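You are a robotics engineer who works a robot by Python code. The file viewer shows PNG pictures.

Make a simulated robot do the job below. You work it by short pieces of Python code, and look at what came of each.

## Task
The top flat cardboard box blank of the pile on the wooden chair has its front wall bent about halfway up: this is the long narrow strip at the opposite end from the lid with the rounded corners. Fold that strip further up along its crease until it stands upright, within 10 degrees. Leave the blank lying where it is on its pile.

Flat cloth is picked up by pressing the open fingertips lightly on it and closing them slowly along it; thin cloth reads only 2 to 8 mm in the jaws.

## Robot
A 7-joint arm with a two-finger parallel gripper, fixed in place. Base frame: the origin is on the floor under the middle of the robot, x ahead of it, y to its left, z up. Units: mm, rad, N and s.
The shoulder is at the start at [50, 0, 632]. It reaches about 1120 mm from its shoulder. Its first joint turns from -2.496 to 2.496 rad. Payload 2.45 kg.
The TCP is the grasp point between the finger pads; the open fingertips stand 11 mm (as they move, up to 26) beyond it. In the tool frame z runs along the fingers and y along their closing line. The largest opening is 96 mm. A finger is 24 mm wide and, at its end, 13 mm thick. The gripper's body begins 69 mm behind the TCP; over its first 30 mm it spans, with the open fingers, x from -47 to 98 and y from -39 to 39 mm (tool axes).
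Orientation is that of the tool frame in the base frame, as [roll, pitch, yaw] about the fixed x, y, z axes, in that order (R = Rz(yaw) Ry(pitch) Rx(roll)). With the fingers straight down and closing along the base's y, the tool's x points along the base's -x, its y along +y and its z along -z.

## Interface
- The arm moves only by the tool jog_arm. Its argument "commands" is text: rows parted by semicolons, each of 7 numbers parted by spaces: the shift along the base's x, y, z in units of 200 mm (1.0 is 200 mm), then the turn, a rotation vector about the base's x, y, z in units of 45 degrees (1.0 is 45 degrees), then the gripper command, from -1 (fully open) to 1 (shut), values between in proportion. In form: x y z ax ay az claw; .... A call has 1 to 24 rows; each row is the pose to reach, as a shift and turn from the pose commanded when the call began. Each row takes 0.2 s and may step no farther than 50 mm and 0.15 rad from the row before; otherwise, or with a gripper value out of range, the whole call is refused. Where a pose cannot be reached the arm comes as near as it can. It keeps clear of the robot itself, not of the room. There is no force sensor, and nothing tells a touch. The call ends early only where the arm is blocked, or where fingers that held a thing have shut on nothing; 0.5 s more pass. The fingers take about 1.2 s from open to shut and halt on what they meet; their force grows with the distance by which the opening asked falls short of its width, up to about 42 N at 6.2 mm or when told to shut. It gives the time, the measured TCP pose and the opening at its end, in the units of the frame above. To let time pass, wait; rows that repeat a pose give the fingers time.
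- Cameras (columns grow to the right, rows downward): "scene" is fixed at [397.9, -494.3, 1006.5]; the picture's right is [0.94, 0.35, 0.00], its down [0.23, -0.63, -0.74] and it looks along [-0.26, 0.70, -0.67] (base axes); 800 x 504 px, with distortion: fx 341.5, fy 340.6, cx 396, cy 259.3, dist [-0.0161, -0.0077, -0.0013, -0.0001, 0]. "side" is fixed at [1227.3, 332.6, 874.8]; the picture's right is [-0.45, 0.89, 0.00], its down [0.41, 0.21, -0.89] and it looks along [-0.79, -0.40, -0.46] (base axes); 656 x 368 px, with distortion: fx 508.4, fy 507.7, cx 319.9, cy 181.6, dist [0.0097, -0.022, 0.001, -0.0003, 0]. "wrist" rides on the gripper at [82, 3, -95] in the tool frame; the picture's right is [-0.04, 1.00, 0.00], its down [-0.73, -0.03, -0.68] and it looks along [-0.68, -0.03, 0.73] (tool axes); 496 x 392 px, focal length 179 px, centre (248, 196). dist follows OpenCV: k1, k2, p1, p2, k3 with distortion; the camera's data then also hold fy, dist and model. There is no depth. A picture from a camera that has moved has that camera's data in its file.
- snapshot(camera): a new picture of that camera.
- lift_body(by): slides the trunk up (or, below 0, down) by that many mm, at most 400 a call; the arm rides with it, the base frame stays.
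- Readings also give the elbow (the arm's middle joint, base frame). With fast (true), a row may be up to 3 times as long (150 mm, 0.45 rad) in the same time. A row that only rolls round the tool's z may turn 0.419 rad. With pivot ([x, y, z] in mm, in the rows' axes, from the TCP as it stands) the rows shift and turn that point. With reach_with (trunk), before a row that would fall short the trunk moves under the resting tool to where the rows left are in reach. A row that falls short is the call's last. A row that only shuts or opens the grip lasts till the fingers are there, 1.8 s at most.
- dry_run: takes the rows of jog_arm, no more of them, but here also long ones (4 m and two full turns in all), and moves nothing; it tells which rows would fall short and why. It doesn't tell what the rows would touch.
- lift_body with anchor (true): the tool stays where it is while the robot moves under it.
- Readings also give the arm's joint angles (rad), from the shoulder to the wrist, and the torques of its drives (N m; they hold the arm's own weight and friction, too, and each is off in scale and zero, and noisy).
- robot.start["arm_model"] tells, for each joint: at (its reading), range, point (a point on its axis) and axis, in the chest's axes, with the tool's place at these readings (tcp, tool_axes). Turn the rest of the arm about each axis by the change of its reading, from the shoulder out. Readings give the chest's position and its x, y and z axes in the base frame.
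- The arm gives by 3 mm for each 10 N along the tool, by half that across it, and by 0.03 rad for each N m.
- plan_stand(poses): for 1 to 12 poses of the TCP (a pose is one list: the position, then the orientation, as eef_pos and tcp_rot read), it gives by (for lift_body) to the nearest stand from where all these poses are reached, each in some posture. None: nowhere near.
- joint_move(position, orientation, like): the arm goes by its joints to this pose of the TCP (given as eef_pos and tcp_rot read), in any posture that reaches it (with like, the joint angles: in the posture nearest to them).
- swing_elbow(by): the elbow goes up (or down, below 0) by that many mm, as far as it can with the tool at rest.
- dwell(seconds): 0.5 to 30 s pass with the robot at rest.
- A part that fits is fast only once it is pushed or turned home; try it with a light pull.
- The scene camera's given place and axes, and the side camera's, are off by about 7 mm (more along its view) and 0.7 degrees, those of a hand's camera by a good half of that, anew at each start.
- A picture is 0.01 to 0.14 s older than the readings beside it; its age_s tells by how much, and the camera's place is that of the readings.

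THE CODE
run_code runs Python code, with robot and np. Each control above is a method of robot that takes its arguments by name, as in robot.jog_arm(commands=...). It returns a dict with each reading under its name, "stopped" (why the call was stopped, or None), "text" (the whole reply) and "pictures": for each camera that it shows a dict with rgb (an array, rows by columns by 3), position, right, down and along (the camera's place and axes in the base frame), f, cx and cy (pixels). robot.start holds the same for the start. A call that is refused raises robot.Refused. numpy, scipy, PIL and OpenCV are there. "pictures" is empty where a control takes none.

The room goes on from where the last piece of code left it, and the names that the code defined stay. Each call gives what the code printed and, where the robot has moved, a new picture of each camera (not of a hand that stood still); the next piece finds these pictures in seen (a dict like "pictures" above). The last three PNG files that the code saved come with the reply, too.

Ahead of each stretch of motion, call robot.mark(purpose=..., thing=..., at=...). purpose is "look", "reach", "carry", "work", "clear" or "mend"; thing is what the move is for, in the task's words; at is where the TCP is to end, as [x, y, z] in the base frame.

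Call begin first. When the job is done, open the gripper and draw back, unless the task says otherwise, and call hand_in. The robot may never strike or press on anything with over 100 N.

Request:
begin()

```text
The code runs in /workdir/runs/start0.
time_s: 0.0
eef_pos: [492.1, -198.8, 677.6]
tcp_rot: [3.141, 0.0, -3.141]
width: 95.7
joint angles: [0.199, 0.141, 0.265, 0.422, -0.564, 0.347, -0.129]
joint torques: [-0.68, -15.32, -3.63, -4.06, 0.07, -0.27, 0.04]
elbow: [310.7, -176.8, 1075.0]
trunk travel left (down, up): [-292.0, 348.0]
chest position: [-0.1, 0.7, 716.9]
chest axes: [[1.0, 0.0004, 0.0], [-0.0004, 1.0, 0.0], [0.0, 0.0, 1.0]]
at 0 s; pictures: scene, wrist, side
```

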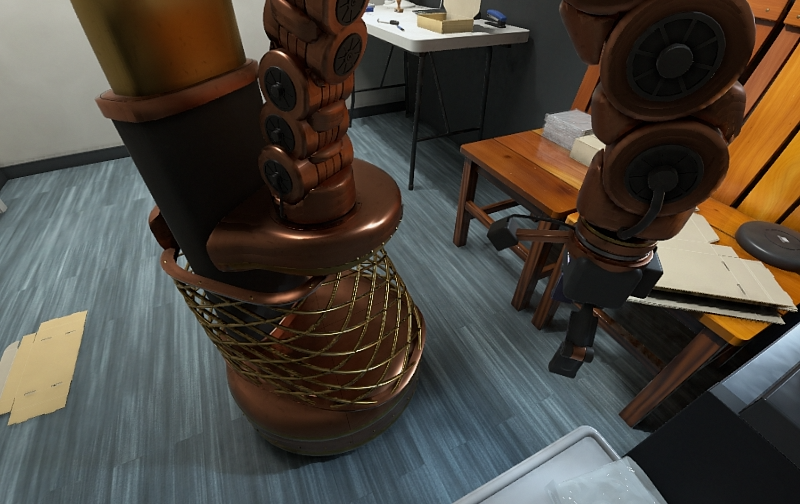

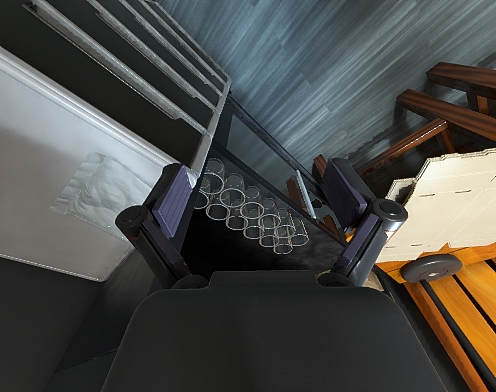

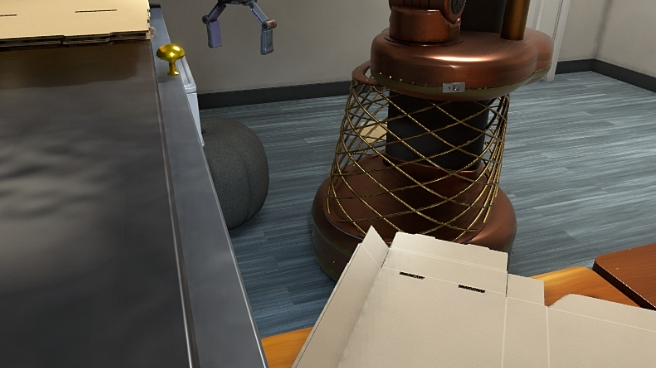

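```python
from PIL import Image
import cv2
P=robot.start['pictures']
for k,v in P.items():
    print(k,{a:b for a,b in v.items() if a!='rgb'})
print({k:v for k,v in robot.start.items() if k not in('pictures','text')})
def crop(img,box,s,name):
    im=Image.fromarray(img).crop(box); im=im.resize((im.width*s,im.height*s),Image.BICUBIC); im.save(name)
crop(P['scene']['rgb'],(560,150,800,400),4,'a.png')
crop(P['side']['rgb'],(250,200,656,368),3,'b.png')
crop(P['wrist']['rgb'],(340,100,496,300),5,'c.png')
```

```text
scene {'position': array([ 397.9, -494.3, 1006.5]), 'right': array([0.9373, 0.3485, 0.    ]), 'down': array([ 0.2336, -0.6284, -0.742 ]), 'along': array([-0.2586,  0.6954, -0.6704]), 'f': 341.5, 'cx': 396.0, 'cy': 259.3, 'fy': 340.6, 'dist': array([-0.0161, -0.0077, -0.0013, -0.0001,  0.    ]), 'model': 'radial', 'age_s': 0.077}
wrist {'position': array([ 412. , -194.1,  772.8]), 'right': array([3.910e-02, 9.992e-01, 1.000e-04]), 'down': array([ 0.7336, -0.0288,  0.679 ]), 'along': array([ 0.6785, -0.0265, -0.7341]), 'f': 179.2, 'cx': 248.0, 'cy': 196.0, 'age_s': 0.093}
side {'position': array([1227.3,  332.6,  874.8]), 'right': array([-0.4531,  0.8915,  0.    ]), 'down': array([ 0.4058,  0.2063, -0.8904]), 'along': array([-0.7937, -0.4034, -0.4552]), 'f': 508.4, 'cx': 319.9, 'cy': 181.6, 'fy': 507.7, 'dist': array([ 0.0097, -0.022 ,  0.001 , -0.0003,  0.    ]), 'model': 'radial', 'age_s': 0.09}
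{'stopped': None, 'time_s': 0.0, 'eef_pos': [492.1, -198.8, 677.6], 'tcp_rot': [3.141, 0.0, -3.141], 'width': 95.7, 'joint angles': [0.199, 0.141, 0.265, 0.422, -0.564, 0.347, -0.129], 'joint torques': [-0.68, -15.32, -3.63, -4.06, 0.07, -0.27, 0.04], 'elbow': [310.7, -176.8, 1075.0], 'trunk travel left (down, up)': [-292.0, 348.0], 'chest position': [-0.1, 0.7, 716.9], 'chest axes': [[1.0, 0.0004, 0.0], [-0.0004, 1.0, 0.0], [0.0, 0.0, 1.0]], 'arm_model': {'at': [0.19984, 0.1419, 0.26616, 0.42289, -0.56426, 0.3475, -0.12915], 'range': [[-2.46091, 2.46091], [-0.41888, 0.64577], [-0.62832, 0.62832], [-0.29671, 0.64577], [-2.86234, 2.86234], [-0.68068, 0.68068], [-3.00197, 3.00197]], 'point': [[50.0, 0.0, -84.9], [78.8, -5.8, 136.0], [130.6, -35.0, 260.7], [311.7, -175.4, 357.0], [371.4, -183.1, 321.8], [492.1, -198.8, 171.6], [492.1, -198.7, 111.6]], 'axis': [[0.0, 0.0, -1.0], [0.5954, 2.9403, 0.0], [1.7853, -0.3615, -0.8259], [1.5056, 3.2118, 1.8486], [0.8563, -0.1111, -0.5044], [0.3867, 2.975, 0.0011], [-0.0003, 0.0004, -1.0]], 'slides': [False, False, False, False, False, False, False], 'tcp': [492.1, -198.7, -40.0], 'tool_axes': [[-1.0, 0.0001, 0.0003], [0.0001, 1.0, 0.0004], [-0.0003, 0.0004, -1.0]]}}
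at 0 s; pictures: a.png, b.png, c.png
```

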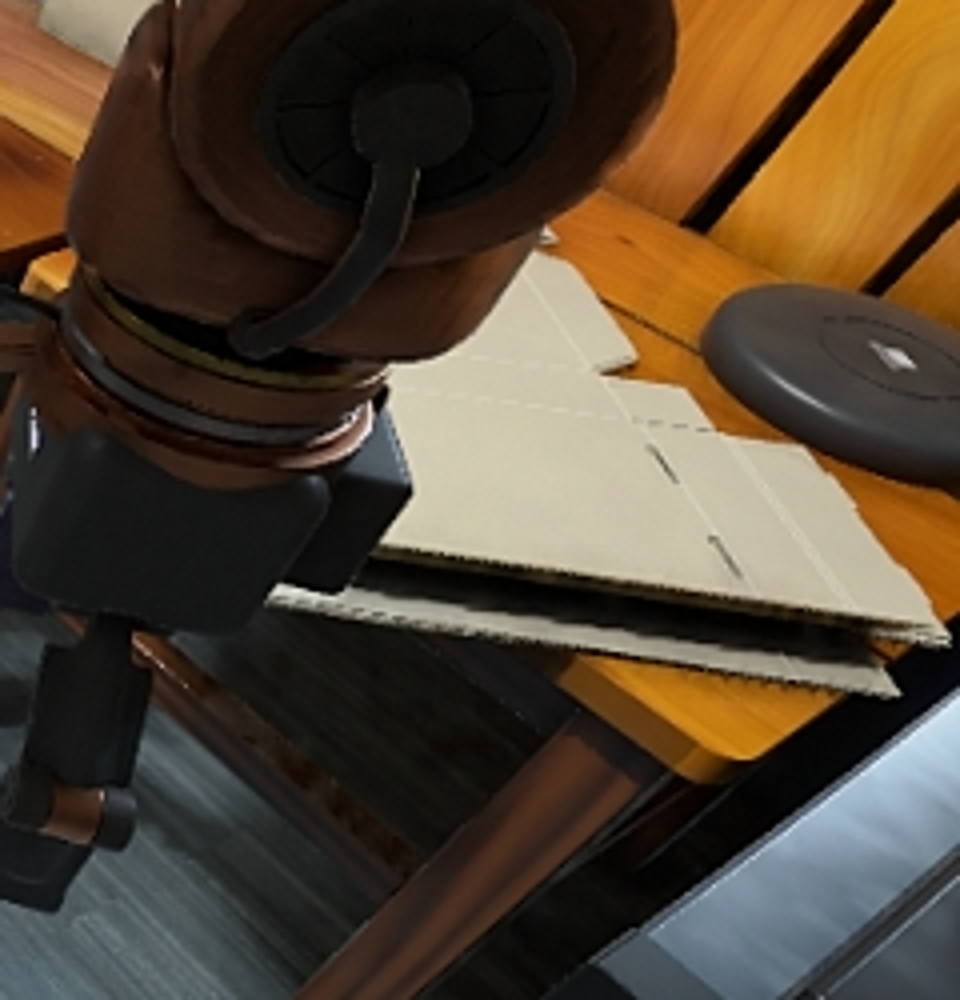

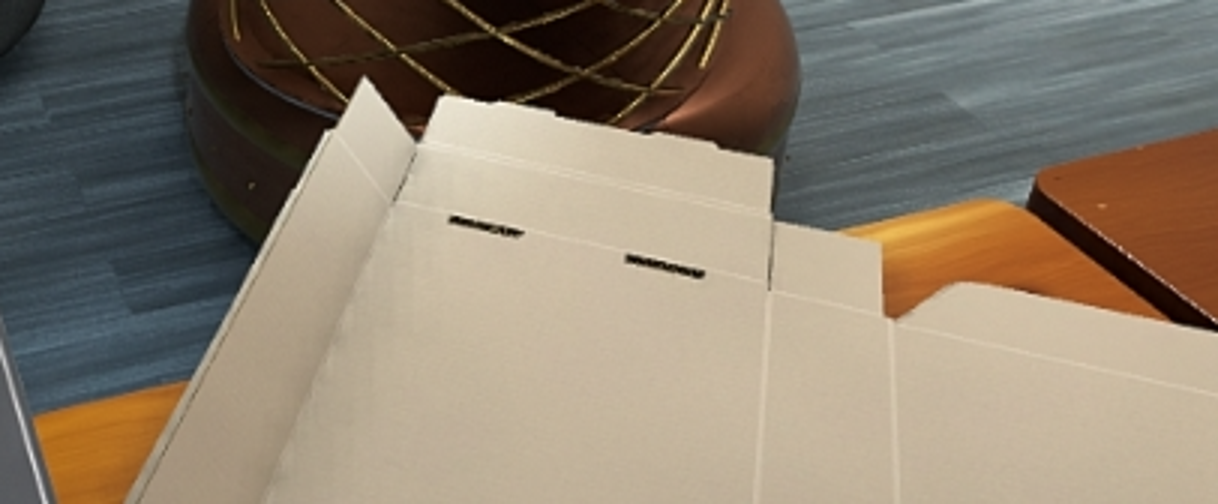

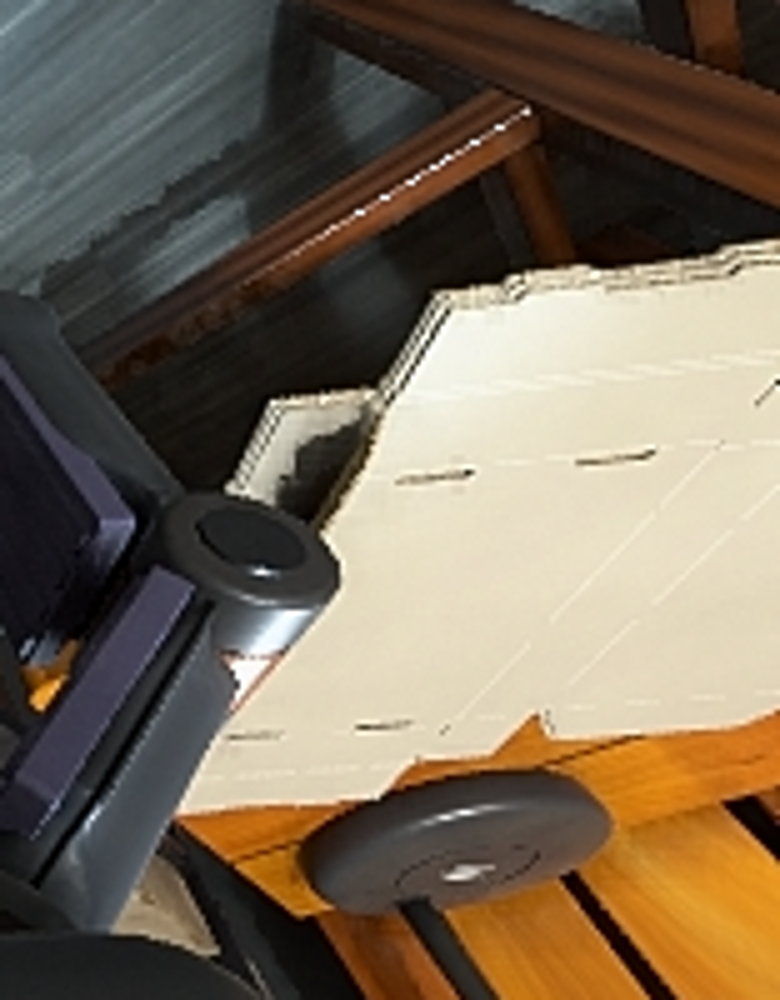

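```python
def Kd(c):
    K=np.array([[c['f'],0,c['cx']],[0,c.get('fy',c['f']),c['cy']],[0,0,1.]]); return K,np.array(c.get('dist',np.zeros(5)),float)
def Rm(c): return np.array([c['right'],c['down'],c['along']],float)
def ray(c,uv):
    K,d=Kd(c); n=cv2.undistortPoints(np.array([[uv]],float),K,d)[0,0]
    r=Rm(c).T@np.array([n[0],n[1],1]); return np.array(c['position'],float),r/np.linalg.norm(r)
def proj(c,X):
    K,d=Kd(c); Xc=(np.atleast_2d(X)-c['position'])@Rm(c).T
    return cv2.projectPoints(Xc,np.zeros(3),np.zeros(3),K,d)[0][:,0]
def tri(obs):
    A=np.zeros((3,3));b=np.zeros(3);rs=[ray(c,uv) for c,uv in obs]
    for o,r in rs:
        M=np.eye(3)-np.outer(r,r);A+=M;b+=M@o
    X=np.linalg.solve(A,b)
    return X.round(1),[round(float(np.linalg.norm(np.cross(X-o,r))),1) for o,r in rs]
def onz(c,uv,z):
    o,r=ray(c,uv); return o+r*(z-o[2])/r[2]
sc=lambda u,v:(P['scene'],(560+u/4-.5,150+v/4-.5))
sd=lambda u,v:(P['side'],(250+u/3-.5,200+v/3-.5))
wr=lambda u,v:(P['wrist'],(340+u/5-.5,100+v/5-.5))
for n,o in dict(s1a=[sd(450,219),wr(398,482)],s1b=[sd(523,234),wr(473,473)],s2a=[sd(627,258),wr(577,463)],s2b=[sd(704,274),wr(654,455)],
  corner=[sd(442,97),wr(452,312)],back=[sd(770,291),wr(722,443)],
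  f1a=[sc(744,580),wr(228,738)],f1b=[sc(712,537),wr(280,735)],f2a=[sc(677,483),wr(358,727)],f2b=[sc(650,447),wr(412,723)],
  fc=[sc(806,445),wr(378,797)]).items():
    print(n,*tri(o))
crop(P['side']['rgb'],(0,0,656,368),2,'a.png')
crop(P['scene']['rgb'],(400,0,800,504),3,'b.png')
crop(P['wrist']['rgb'],(0,0,496,392),3,'c.png')
```

```text
s1a [705.7 184.5 471.5] [1.6, 1.6]
s1b [701.4 215.4 471.3] [1.4, 1.4]
s2a [697.1 258.3 471.1] [1.3, 1.3]
s2b [693.4 288.8 471.3] [1.3, 1.3]
corner [614.3 149.6 471.6] [2.3, 2.3]
back [688.8 314.9 469.5] [1.9, 1.9]
f1a [950.3 234.3 456.2] [0.5, 0.5]
f1b [937.9 258.1 462.4] [0.9, 0.9]
f2a [937.3 309.3 458.2] [0.9, 0.9]
f2b [928.4 335.6 461.6] [1.0, 1.0]
fc [1022.4  369.1  462.9] [1.8, 1.8]
at 0 s; pictures: a.png, b.png, c.png
```

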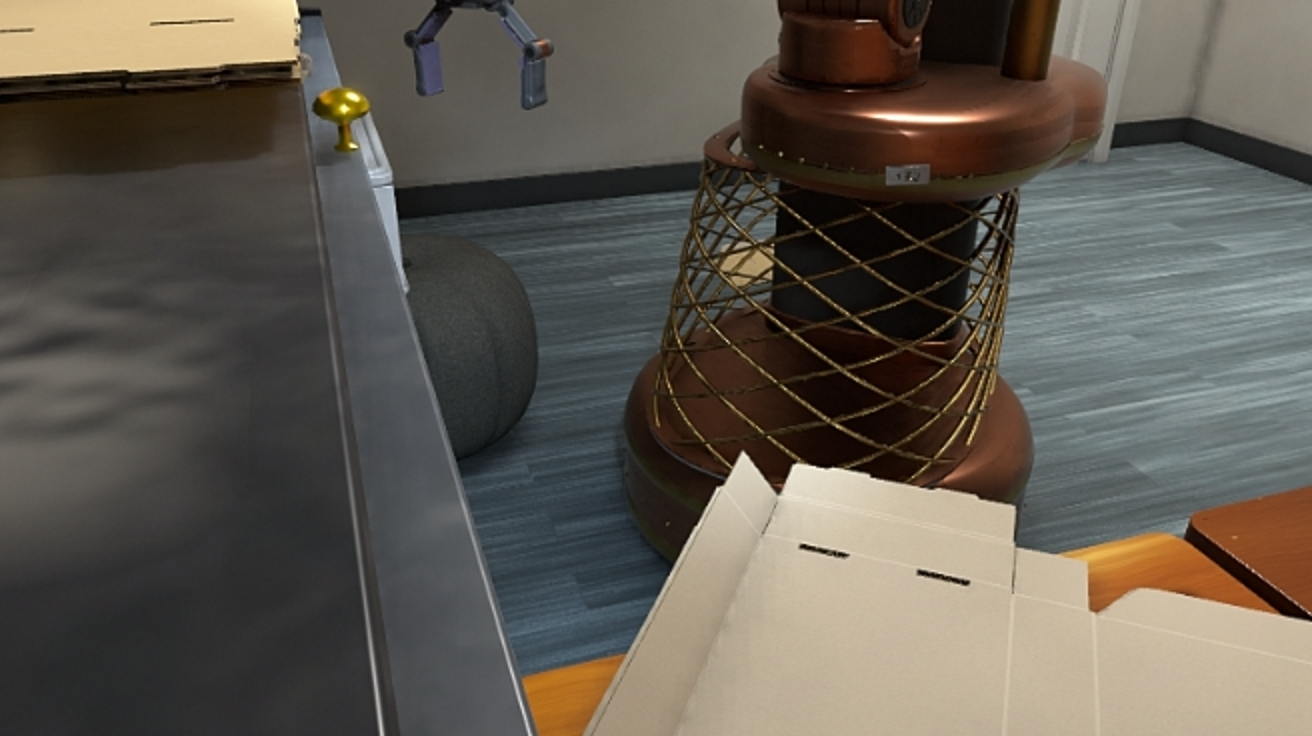

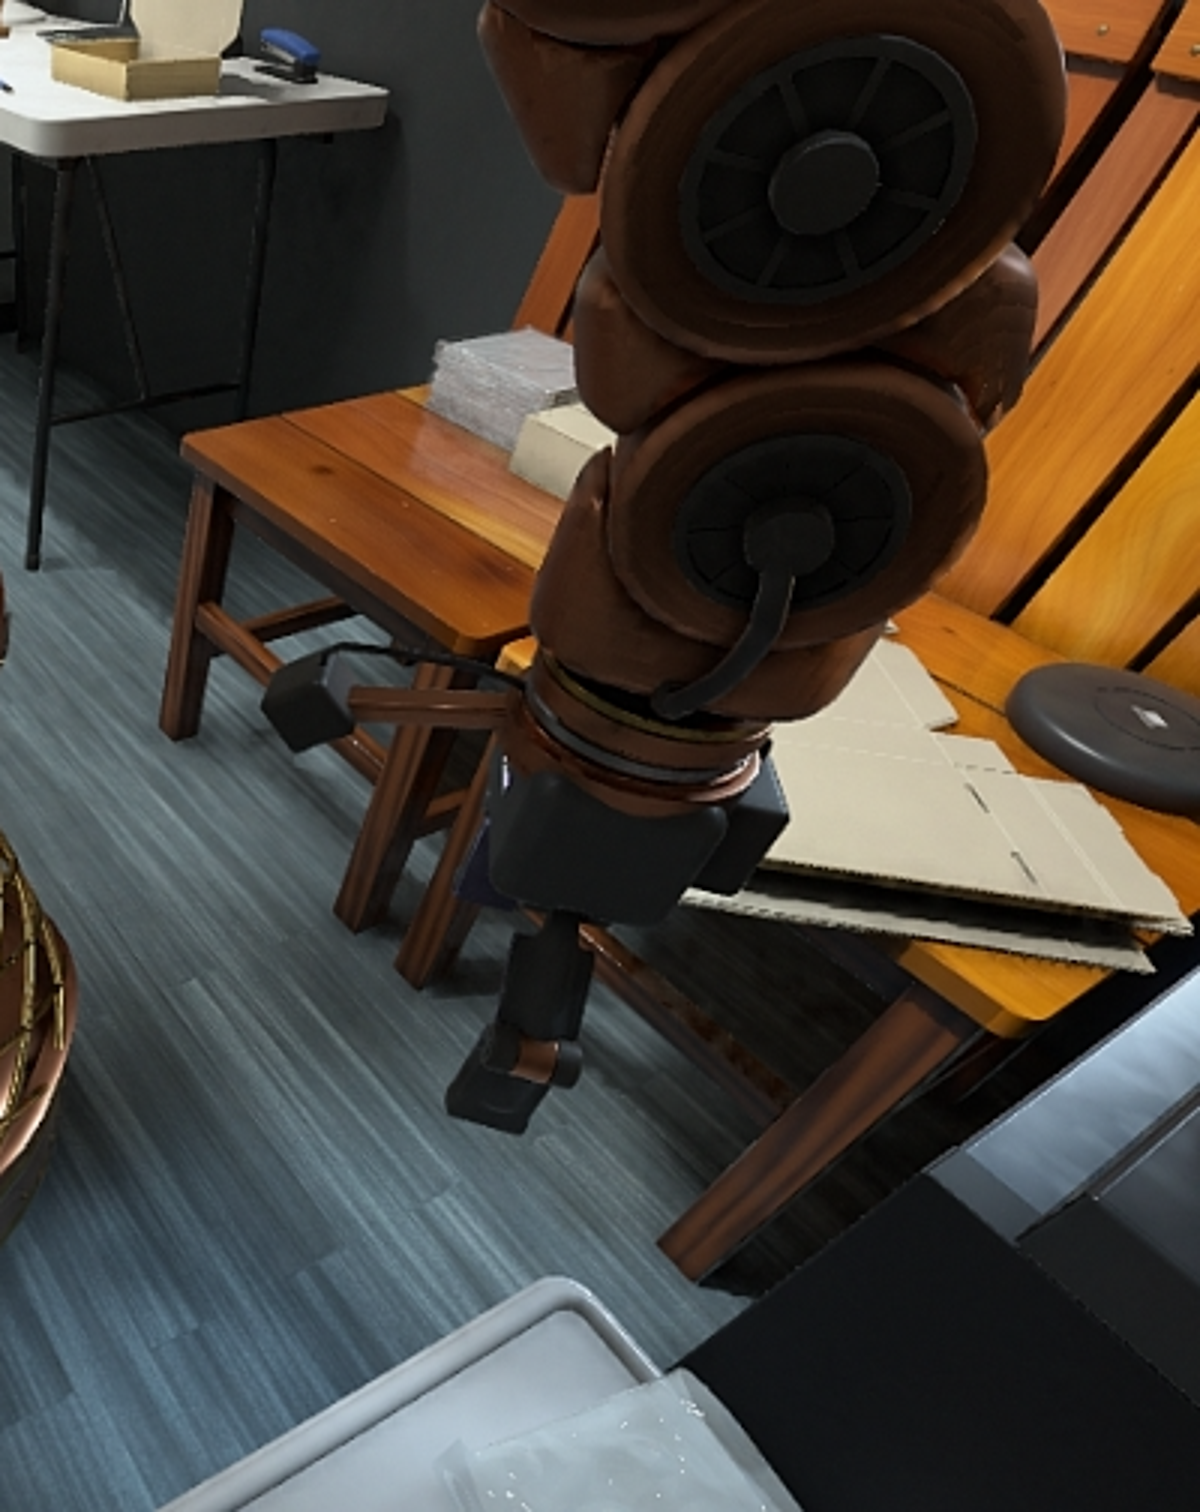

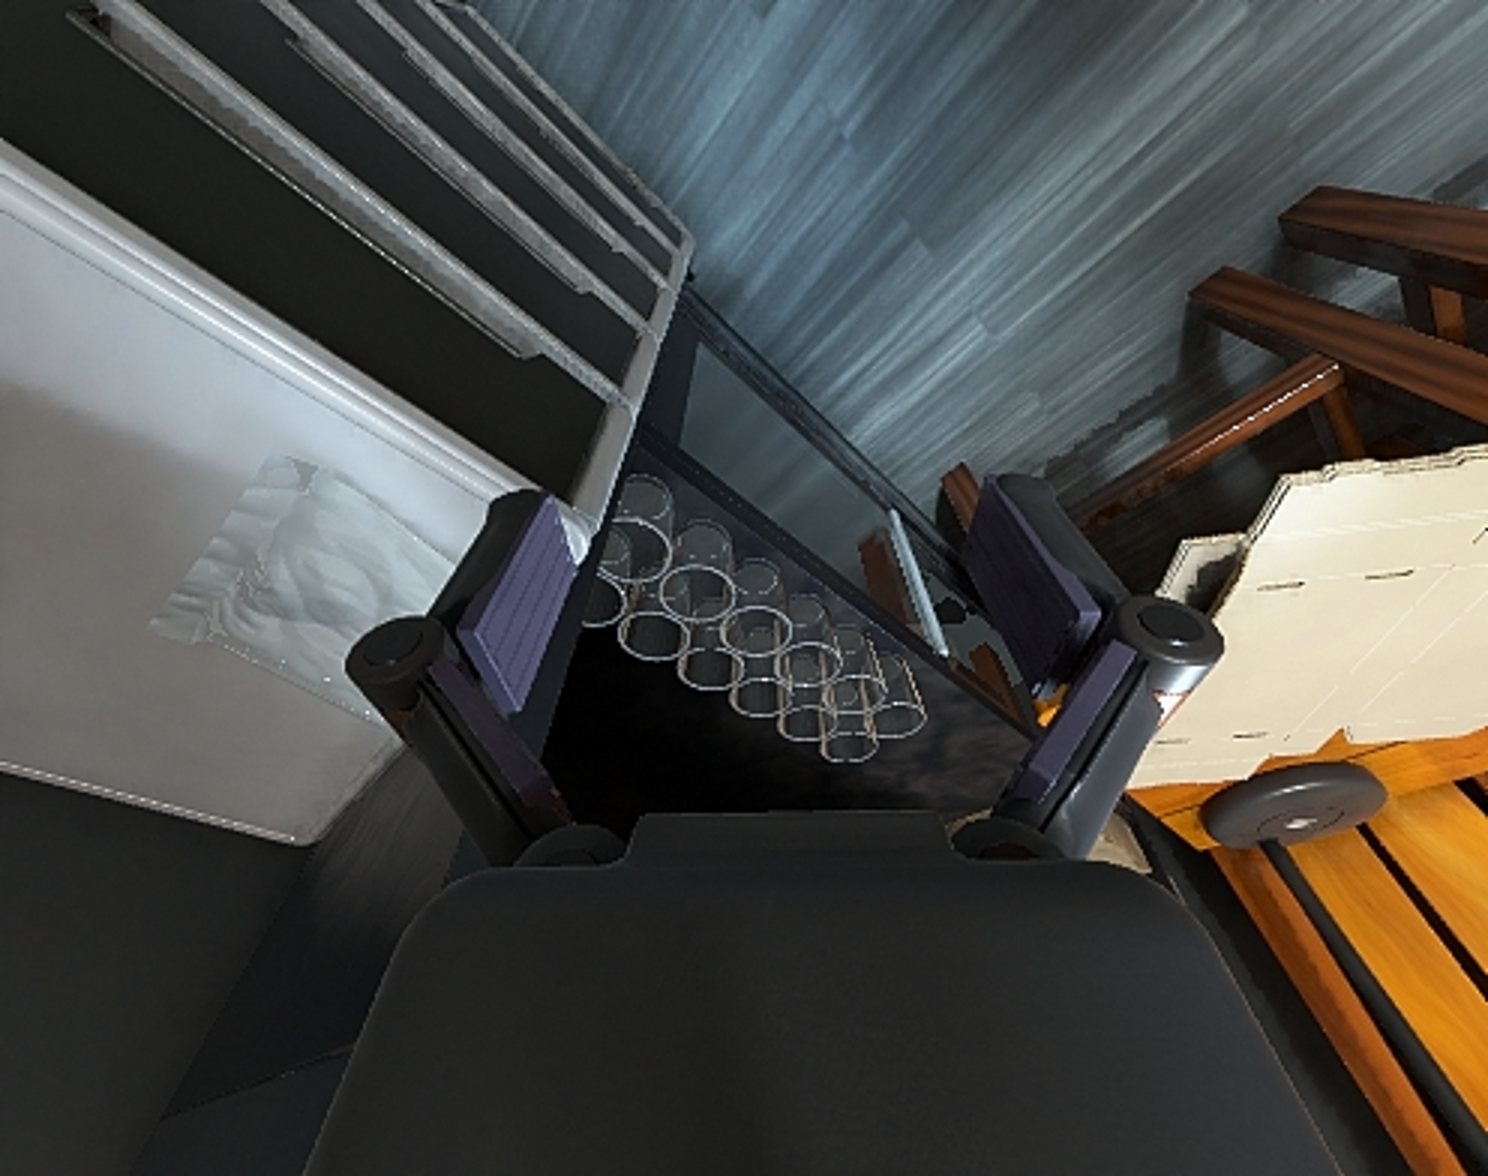

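```python
def plane(c,a,b):
    o,r1=ray(c,a);_,r2=ray(c,b);n=np.cross(r1,r2);n/=np.linalg.norm(n);return n,n@o
def line2(p1,p2,xs):
    out=[]
    for x in xs:
        out.append(np.linalg.solve(np.array([p1[0],p2[0],[1,0,0]]),[p1[1],p2[1],x]).round(1))
    return out
print('cab',line2(plane(P['side'],(322/2,15/2),(537/2,730/2)),plane(P['scene'],(400+925/3,1168/3),(400+1198/3,968/3)),[600,700,800,900,1000,1100]))
print('wall top',line2(plane(P['side'],sd(330,130)[1],sd(126,503)[1]),plane(P['scene'],sc(380,545)[1],sc(860,620)[1]),[650,700,800,900,1000]))
for n,uv in dict(cr0=(417,143),cr1=(393,202),cr2=(263,503),b0=(770,291),b1=(755,503),l0=(890,320),l1=(897,503),e=(881,243),e2=(773,219),e3=(773,159)).items():
    print(n,onz(*sd(*uv),470).round(1))
crop(P['side']['rgb'],(280,215,440,368),7,'a.png')
crop(P['scene']['rgb'],(620,250,800,350),8,'b.png')
print(proj(P['side'],np.array([[492.1,-198.8-48,667],[492.1,-198.8+48,667]])),proj(P['scene'],np.array([[492.1,-198.8-54,667],[492.1,-198.8+54,667]])))
```

```text
cab [array([ 600. , -279.8,  824.6]), array([ 700. , -178.3,  815.6]), array([800. , -76.7, 806.7]), array([900. ,  24.8, 797.8]), array([1000. ,  126.4,  788.8]), array([1100. ,  227.9,  779.9])]
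wall top [array([650. , 122.8, 506.3]), array([700. , 128.4, 506.5]), array([800. , 139.6, 506.9]), array([900. , 150.7, 507.3]), array([1000. ,  161.9,  507.7])]
cr0 [657.5 150.4 470. ]
cr1 [705.3 156.8 470. ]
cr2 [884.2 178.  470. ]
b0 [692.  313.8 470. ]
b1 [808.4 327.  470. ]
l0 [688.6 358.7 470. ]
l1 [786.5 370.1 470. ]
e [638.6 350.5 470. ]
e2 [642.2 307.2 470. ]
e3 [595.7 300.1 470. ]
[[217.58074864  51.95714857]
 [262.91423582  57.7359486 ]] [[553.54859119 370.46608923]
 [556.01107483 300.43523738]]
at 0 s; pictures: a.png, b.png
```

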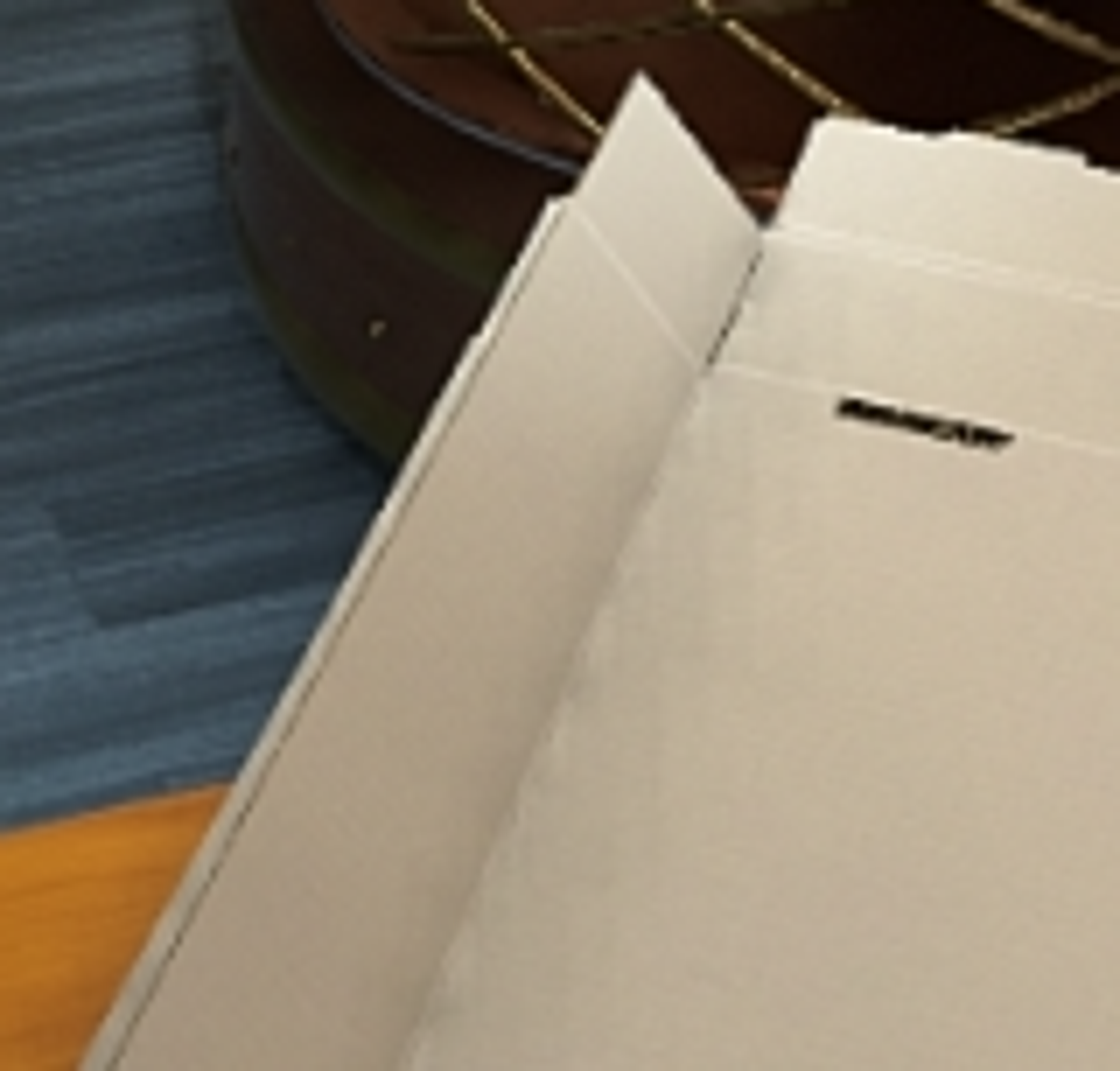

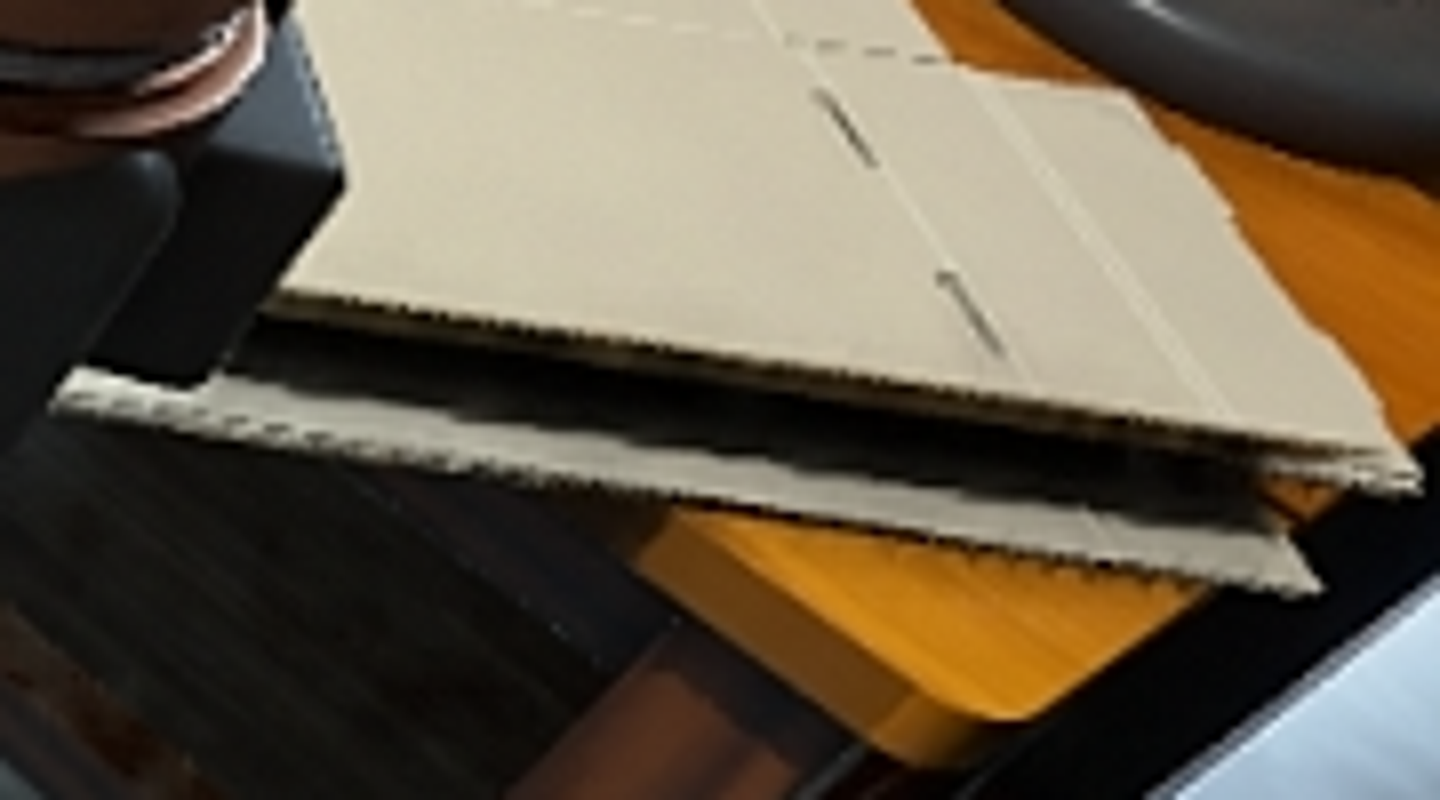

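```python
W=P['wrist']
for uv in [(690,280),(800,400),(940,540),(700,300)]:
    print(uv,onz(W,(uv[0]/3,uv[1]/3),0).round(0),onz(W,(uv[0]/3,uv[1]/3),60).round(0))
print('corner',tri([(P['scene'],(708,389)),(P['side'],(161,7))]))
for z in (760,780,800,820):
    print(z,'side',onz(P['side'],(161,7),z).round(0),onz(P['side'],(268,365),z).round(0),'scene',onz(P['scene'],(708,389),z).round(0),onz(P['scene'],(799,323),z).round(0))
s7=lambda u,v:(280+u/7-.5,215+v/7-.5)
c8=lambda u,v:(620+u/8-.5,250+v/8-.5)
print('wall top',line2(plane(P['side'],s7(640,70),s7(112,1068)),plane(P['scene'],c8(285,287),c8(1180,425)),[650,700,800,900,1000]))
print('lower edge',line2(plane(P['side'],s7(550,200),s7(80,1068)),plane(P['scene'],c8(60,395),c8(1320,585)),[650,700,800,900,1000]))
print('ear corner',tri([(P['side'],s7(550,200)),(P['scene'],c8(55,395)),wr(280,405)]))
crop(P['scene']['rgb'],(600,300,800,504),5,'a.png')
crop(P['side']['rgb'],(100,0,300,150),6,'b.png')
help(robot.jog_arm); help(robot.dry_run)
```

```text
(690, 280) [ 587. -270.    0.] [ 573. -264.   60.]
(800, 400) [ 751. -124.    0.] [ 725. -130.   60.]
(940, 540) [1022.  137.    0.] [975. 111.  60.]
(700, 300) [ 611. -259.    0.] [ 595. -254.   60.]
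corner (array([ 583. , -286.1,  752.7]), [4.5, 4.5])
760 side [ 617. -248.  760.] [1138.  271.  760.] scene [ 581. -295.  760.] [ 683. -192.  760.]
780 side [ 723. -146.  780.] [1154.  281.  780.] scene [ 566. -312.  780.] [ 660. -217.  780.]
800 side [830. -45. 800.] [1169.  292.  800.] scene [ 551. -328.  800.] [ 637. -241.  800.]
820 side [936.  56. 820.] [1185.  303.  820.] scene [ 536. -344.  820.] [ 614. -266.  820.]
wall top [array([650. , 124.4, 506. ]), array([700. , 130.2, 506.1]), array([800. , 141.9, 506.3]), array([900. , 153.7, 506.5]), array([1000. ,  165.4,  506.7])]
lower edge [array([650. , 107.2, 471.6]), array([700. , 113.2, 472.3]), array([800. , 125.2, 473.5]), array([900. , 137.2, 474.7]), array([1000. ,  149.2,  476. ])]
ear corner (array([672.7, 111.2, 471.3]), [2.3, 12.1, 12.1])
Help on function call in module __main__:

call(**given)

Help on function call in module __main__:

call(**given)
at 0 s; pictures: a.png, b.png
```

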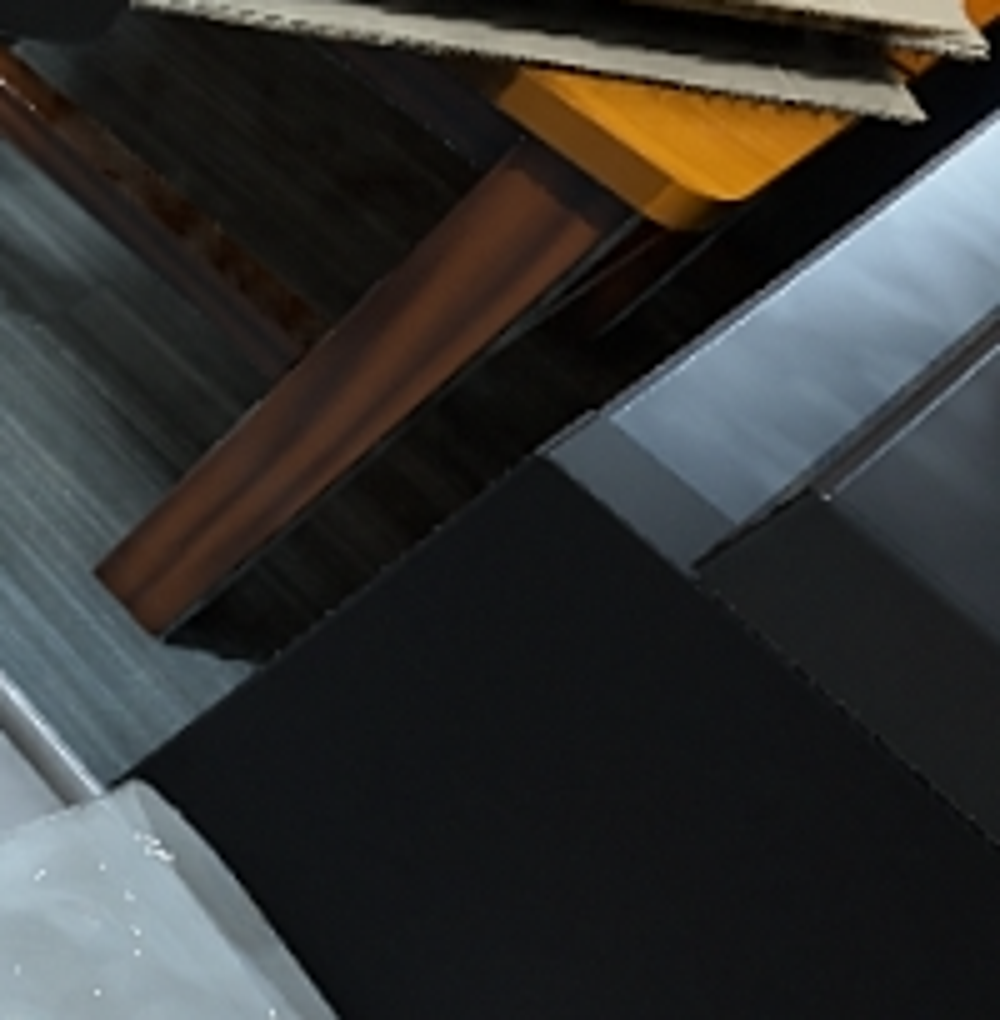

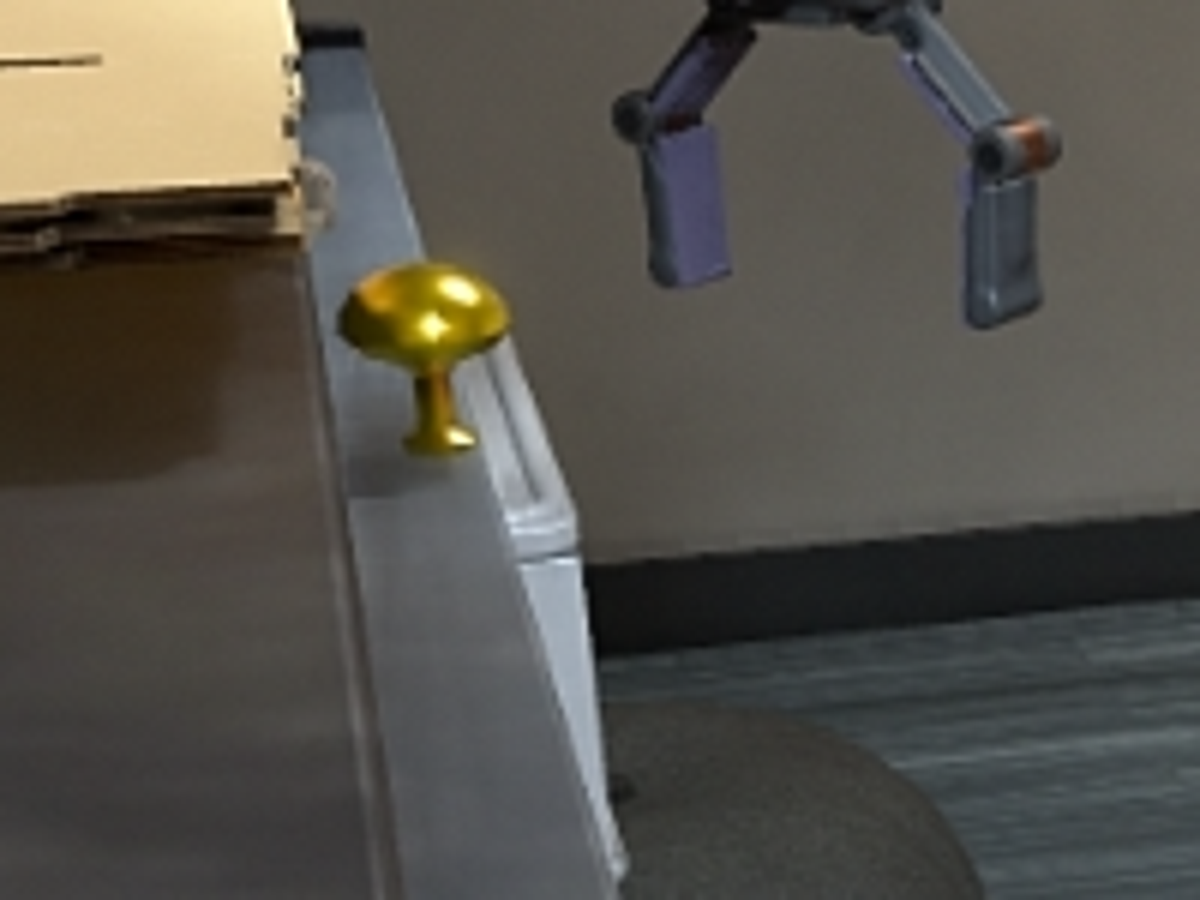

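```python
from scipy.spatial.transform import Rotation as Ro, Slerp
yaw=np.arctan(0.117)
C0=np.array([705.3,157.,470.])
def frame(yaw): return np.array([np.cos(yaw),np.sin(yaw),0]),np.array([-np.sin(yaw),np.cos(yaw),0]),np.array([0,0,1.])
e,m,up=frame(yaw)
def pose(th,s,d,lam=28,back=0,off=0):
    t=np.radians(th);l=np.radians(lam)
    w=-np.cos(t)*m+np.sin(t)*up; n=np.sin(t)*m+np.cos(t)*up
    z=-np.cos(l)*w+np.sin(l)*e; x=np.cross(n,z)
    return C0+s*e+d*w+off*n-(26+back)*z, Ro.from_matrix(np.c_[x,n,z])
cmd=(np.array(robot.start['eef_pos']),Ro.from_euler('xyz',robot.start['tcp_rot']))
def rows(ps,base=None):
    p0,R0=base or cmd
    return '; '.join(' '.join('%.5f'%v for v in [*((p-p0)/200),*((R*R0.inv()).as_rotvec()/(np.pi/4)),np.clip(1-2*w/96,-1,1)]) for p,R,w in ps)
ps=[(*pose(50,65,25,back=70),20),(*pose(50,65,25),20),(*pose(90,65,25),0),(*pose(110,65,25),0),(*pose(130,65,25),0),(*pose(90,65,25,back=100),30)]
for p,R,w in ps:
    wr_=p-212*R.as_matrix()[:,2]
    print(p.round(1),R.as_euler('xyz').round(3),'wrist',wr_.round(0),'cab',round((wr_[1]-wr_[0]+870)/1.414))
r=robot.dry_run(commands=rows(ps)); print(r)
print(robot.plan_stand(poses=[[*map(float,p),*map(float,R.as_euler('xyz'))] for p,R,w in ps])['text'])
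```

```text
[733.3  89.2 554.1] [2.382 0.368 2.929] wrist [648. -42. 697.] cab 127
[761.3 132.5 506.7] [2.382 0.368 2.929] wrist [676.   1. 650.] cab 138
[757.7 163.1 518. ] [-3.142  0.489 -3.025] wrist [659. 152. 705.] cab 256
[755.8 179.4 515.1] [-2.751  0.457 -2.845] wrist [650. 231. 691.] cab 320
[754.2 193.8 506.7] [-2.382  0.368 -2.696] wrist [641. 302. 650.] cab 375
[711.1 157.7 606.3] [-3.142  0.489 -3.025] wrist [612. 146. 793.] cab 286
{'stopped': None, 'text': 'every row is in reach', 'every row is in reach': '', 'pictures': {}}
by: 0.0
at 0 s; pictures: scene, wrist, side
```

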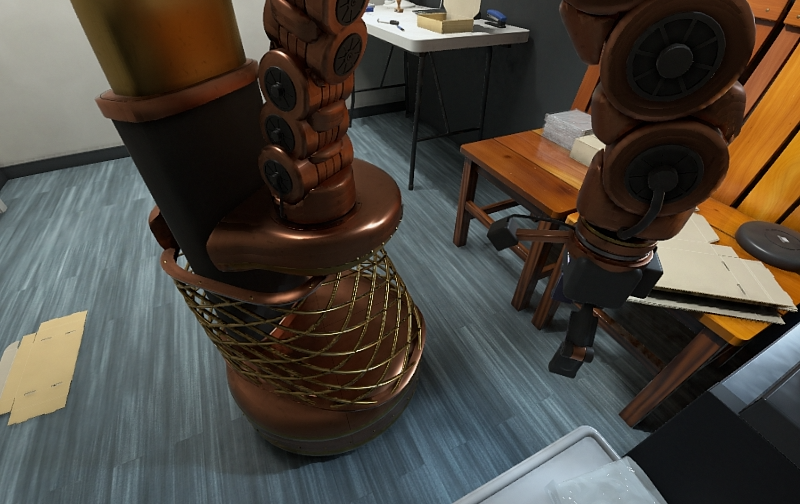

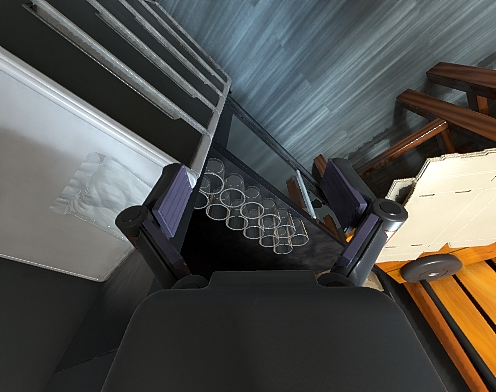

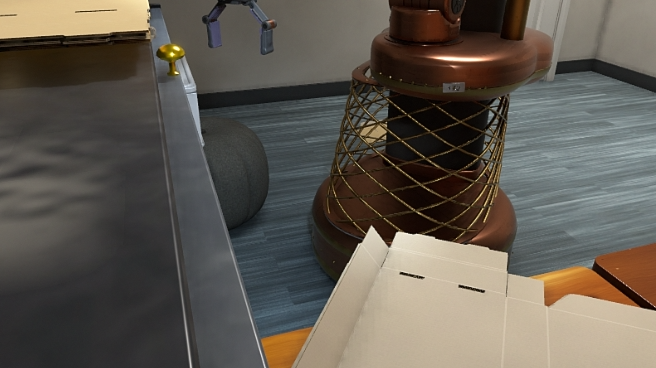

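```python
log=[]
def go(ps,**k):
    global cmd
    r=robot.jog_arm(commands=rows(ps),**k)
    cmd=(ps[-1][0],ps[-1][1]); log.append(r)
    print(r['text'])
    print('err',(np.array(r['eef_pos'])-cmd[0]).round(1),np.degrees((Ro.from_euler('xyz',r['tcp_rot'])*cmd[1].inv()).as_rotvec()).round(2))
    return r
def path(a,b,w0,w1,n,bow=np.zeros(3)):
    sl=Slerp([0,1],Ro.concatenate([a[1],b[1]]));out=[]
    for i in range(1,n+1):
        t=i/n;t=t*t*(3-2*t)
        out.append((a[0]+(b[0]-a[0])*t+bow*4*t*(1-t),sl(t),w0+(w1-w0)*t))
    return out
pre=pose(50,65,25,back=70)
ps=path(cmd,pre,96,36,16,bow=np.array([-12,12,15.]))
for p,R,w in ps:
    wr_=p-212*R.as_matrix()[:,2]; print(round((wr_[1]-wr_[0]+870)/1.414),end=' ')
d=robot.dry_run(commands=rows(ps));print(d['text'])
if d['text'].startswith('every'):
    robot.mark(purpose='reach',thing='front wall of the top box blank',at=[float(v) for v in pose(50,65,25)[0]])
    r=go(ps)
    P1=r['pictures']
    crop(P1['wrist']['rgb'],(0,0,496,392),3,'a.png')
    crop(P1['side']['rgb'],(230,120,530,368),4,'b.png')
```

```text
127 129 131 134 137 139 140 141 140 139 137 134 132 129 128 127 every row is in reach
time_s: 4.0
eef_pos: [733.0, 89.0, 554.2]
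tcp_rot: [2.386, 0.366, 2.929]
width: 35.3
joint angles: [-0.471, 0.339, 0.536, 0.269, 0.485, 0.269, -0.819]
joint torques: [-1.02, -17.51, -4.97, -3.49, 1.4, -0.01, 0.01]
elbow: [460.4, -75.7, 879.3]
joints allow a turn about the tool's z of: [4.014, -2.094]
trunk travel left (down, up): [-292.0, 348.0]
chest position: [-0.4, 0.3, 717.9]
chest axes: [[1.0, 0.0, 0.0], [0.0, 1.0, -0.0001], [0.0, 0.0001, 1.0]]
err [-0.3 -0.2  0.1] [-0.2   0.15 -0.07]
Traceback (most recent call last):
  File "code6", line 24, in <module>
    crop(P1['wrist']['rgb'],(0,0,496,392),3,'a.png')
         ~~^^^^^^^^^
KeyError: 'wrist'
at 4 s; pictures: scene, wrist, side
```

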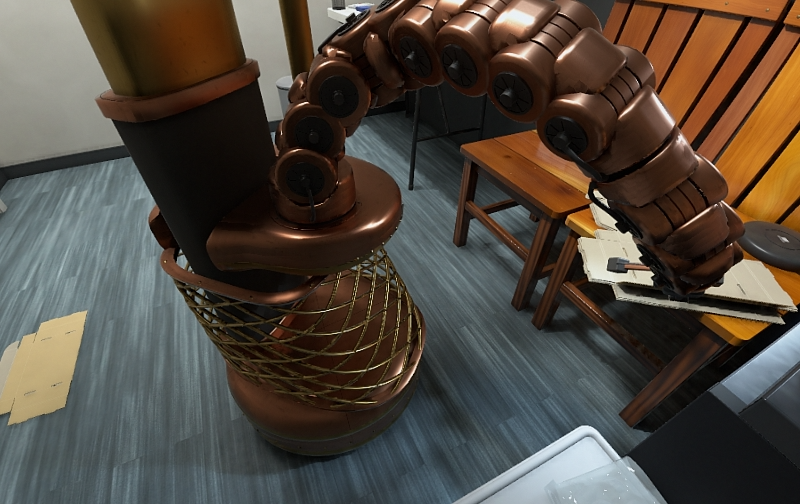

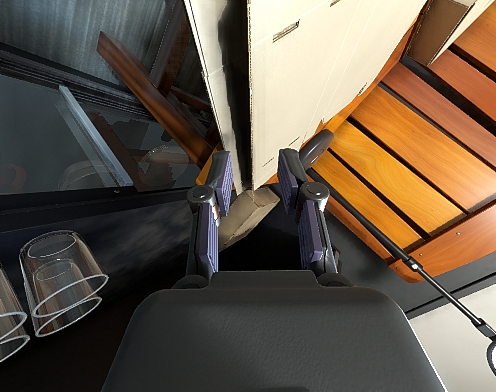

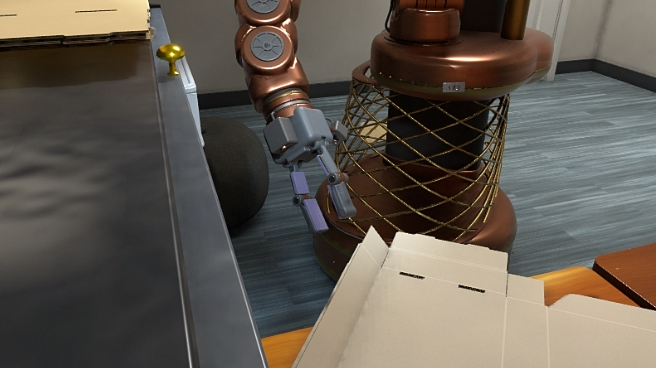

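```python
P1=dict(seen)
print({a:b for a,b in P1['wrist'].items() if a!='rgb'})
crop(P1['wrist']['rgb'],(170,0,400,240),6,'a.png')
crop(P1['side']['rgb'],(250,130,530,368),5,'b.png')
crop(P1['scene']['rgb'],(560,200,800,350),6,'c.png')
def wpt(th,s,d):
    t=np.radians(th);return C0+s*e+d*(-np.cos(t)*m+np.sin(t)*up)
for s in (-48,0,60,120,240,288):
    print(s,proj(P1['wrist'],np.array([wpt(50,s,0),wpt(50,s,46),wpt(0,s,46)-[0,0,3]])).round(1).tolist())
```

```text
{'position': array([621.1,  50.1, 589.9]), 'right': array([-0.051 ,  0.7536,  0.6553]), 'down': array([ 0.4001, -0.5858,  0.7048]), 'along': array([ 0.915 ,  0.2981, -0.2717]), 'f': 179.2, 'cx': 248.0, 'cy': 196.0, 'age_s': 0.084}
-48 [[240.4, -44.8], [240.7, 6.1], [165.3, -12.0]]
0 [[245.1, 52.3], [245.8, 96.6], [195.7, 79.8]]
60 [[247.9, 111.3], [248.7, 146.8], [213.4, 133.0]]
120 [[249.5, 144.0], [250.2, 173.2], [222.9, 161.8]]
240 [[251.2, 179.2], [251.7, 200.6], [233.0, 192.2]]
288 [[251.6, 187.9], [252.1, 207.2], [235.5, 199.6]]
at 4 s; pictures: a.png, b.png, c.png
```

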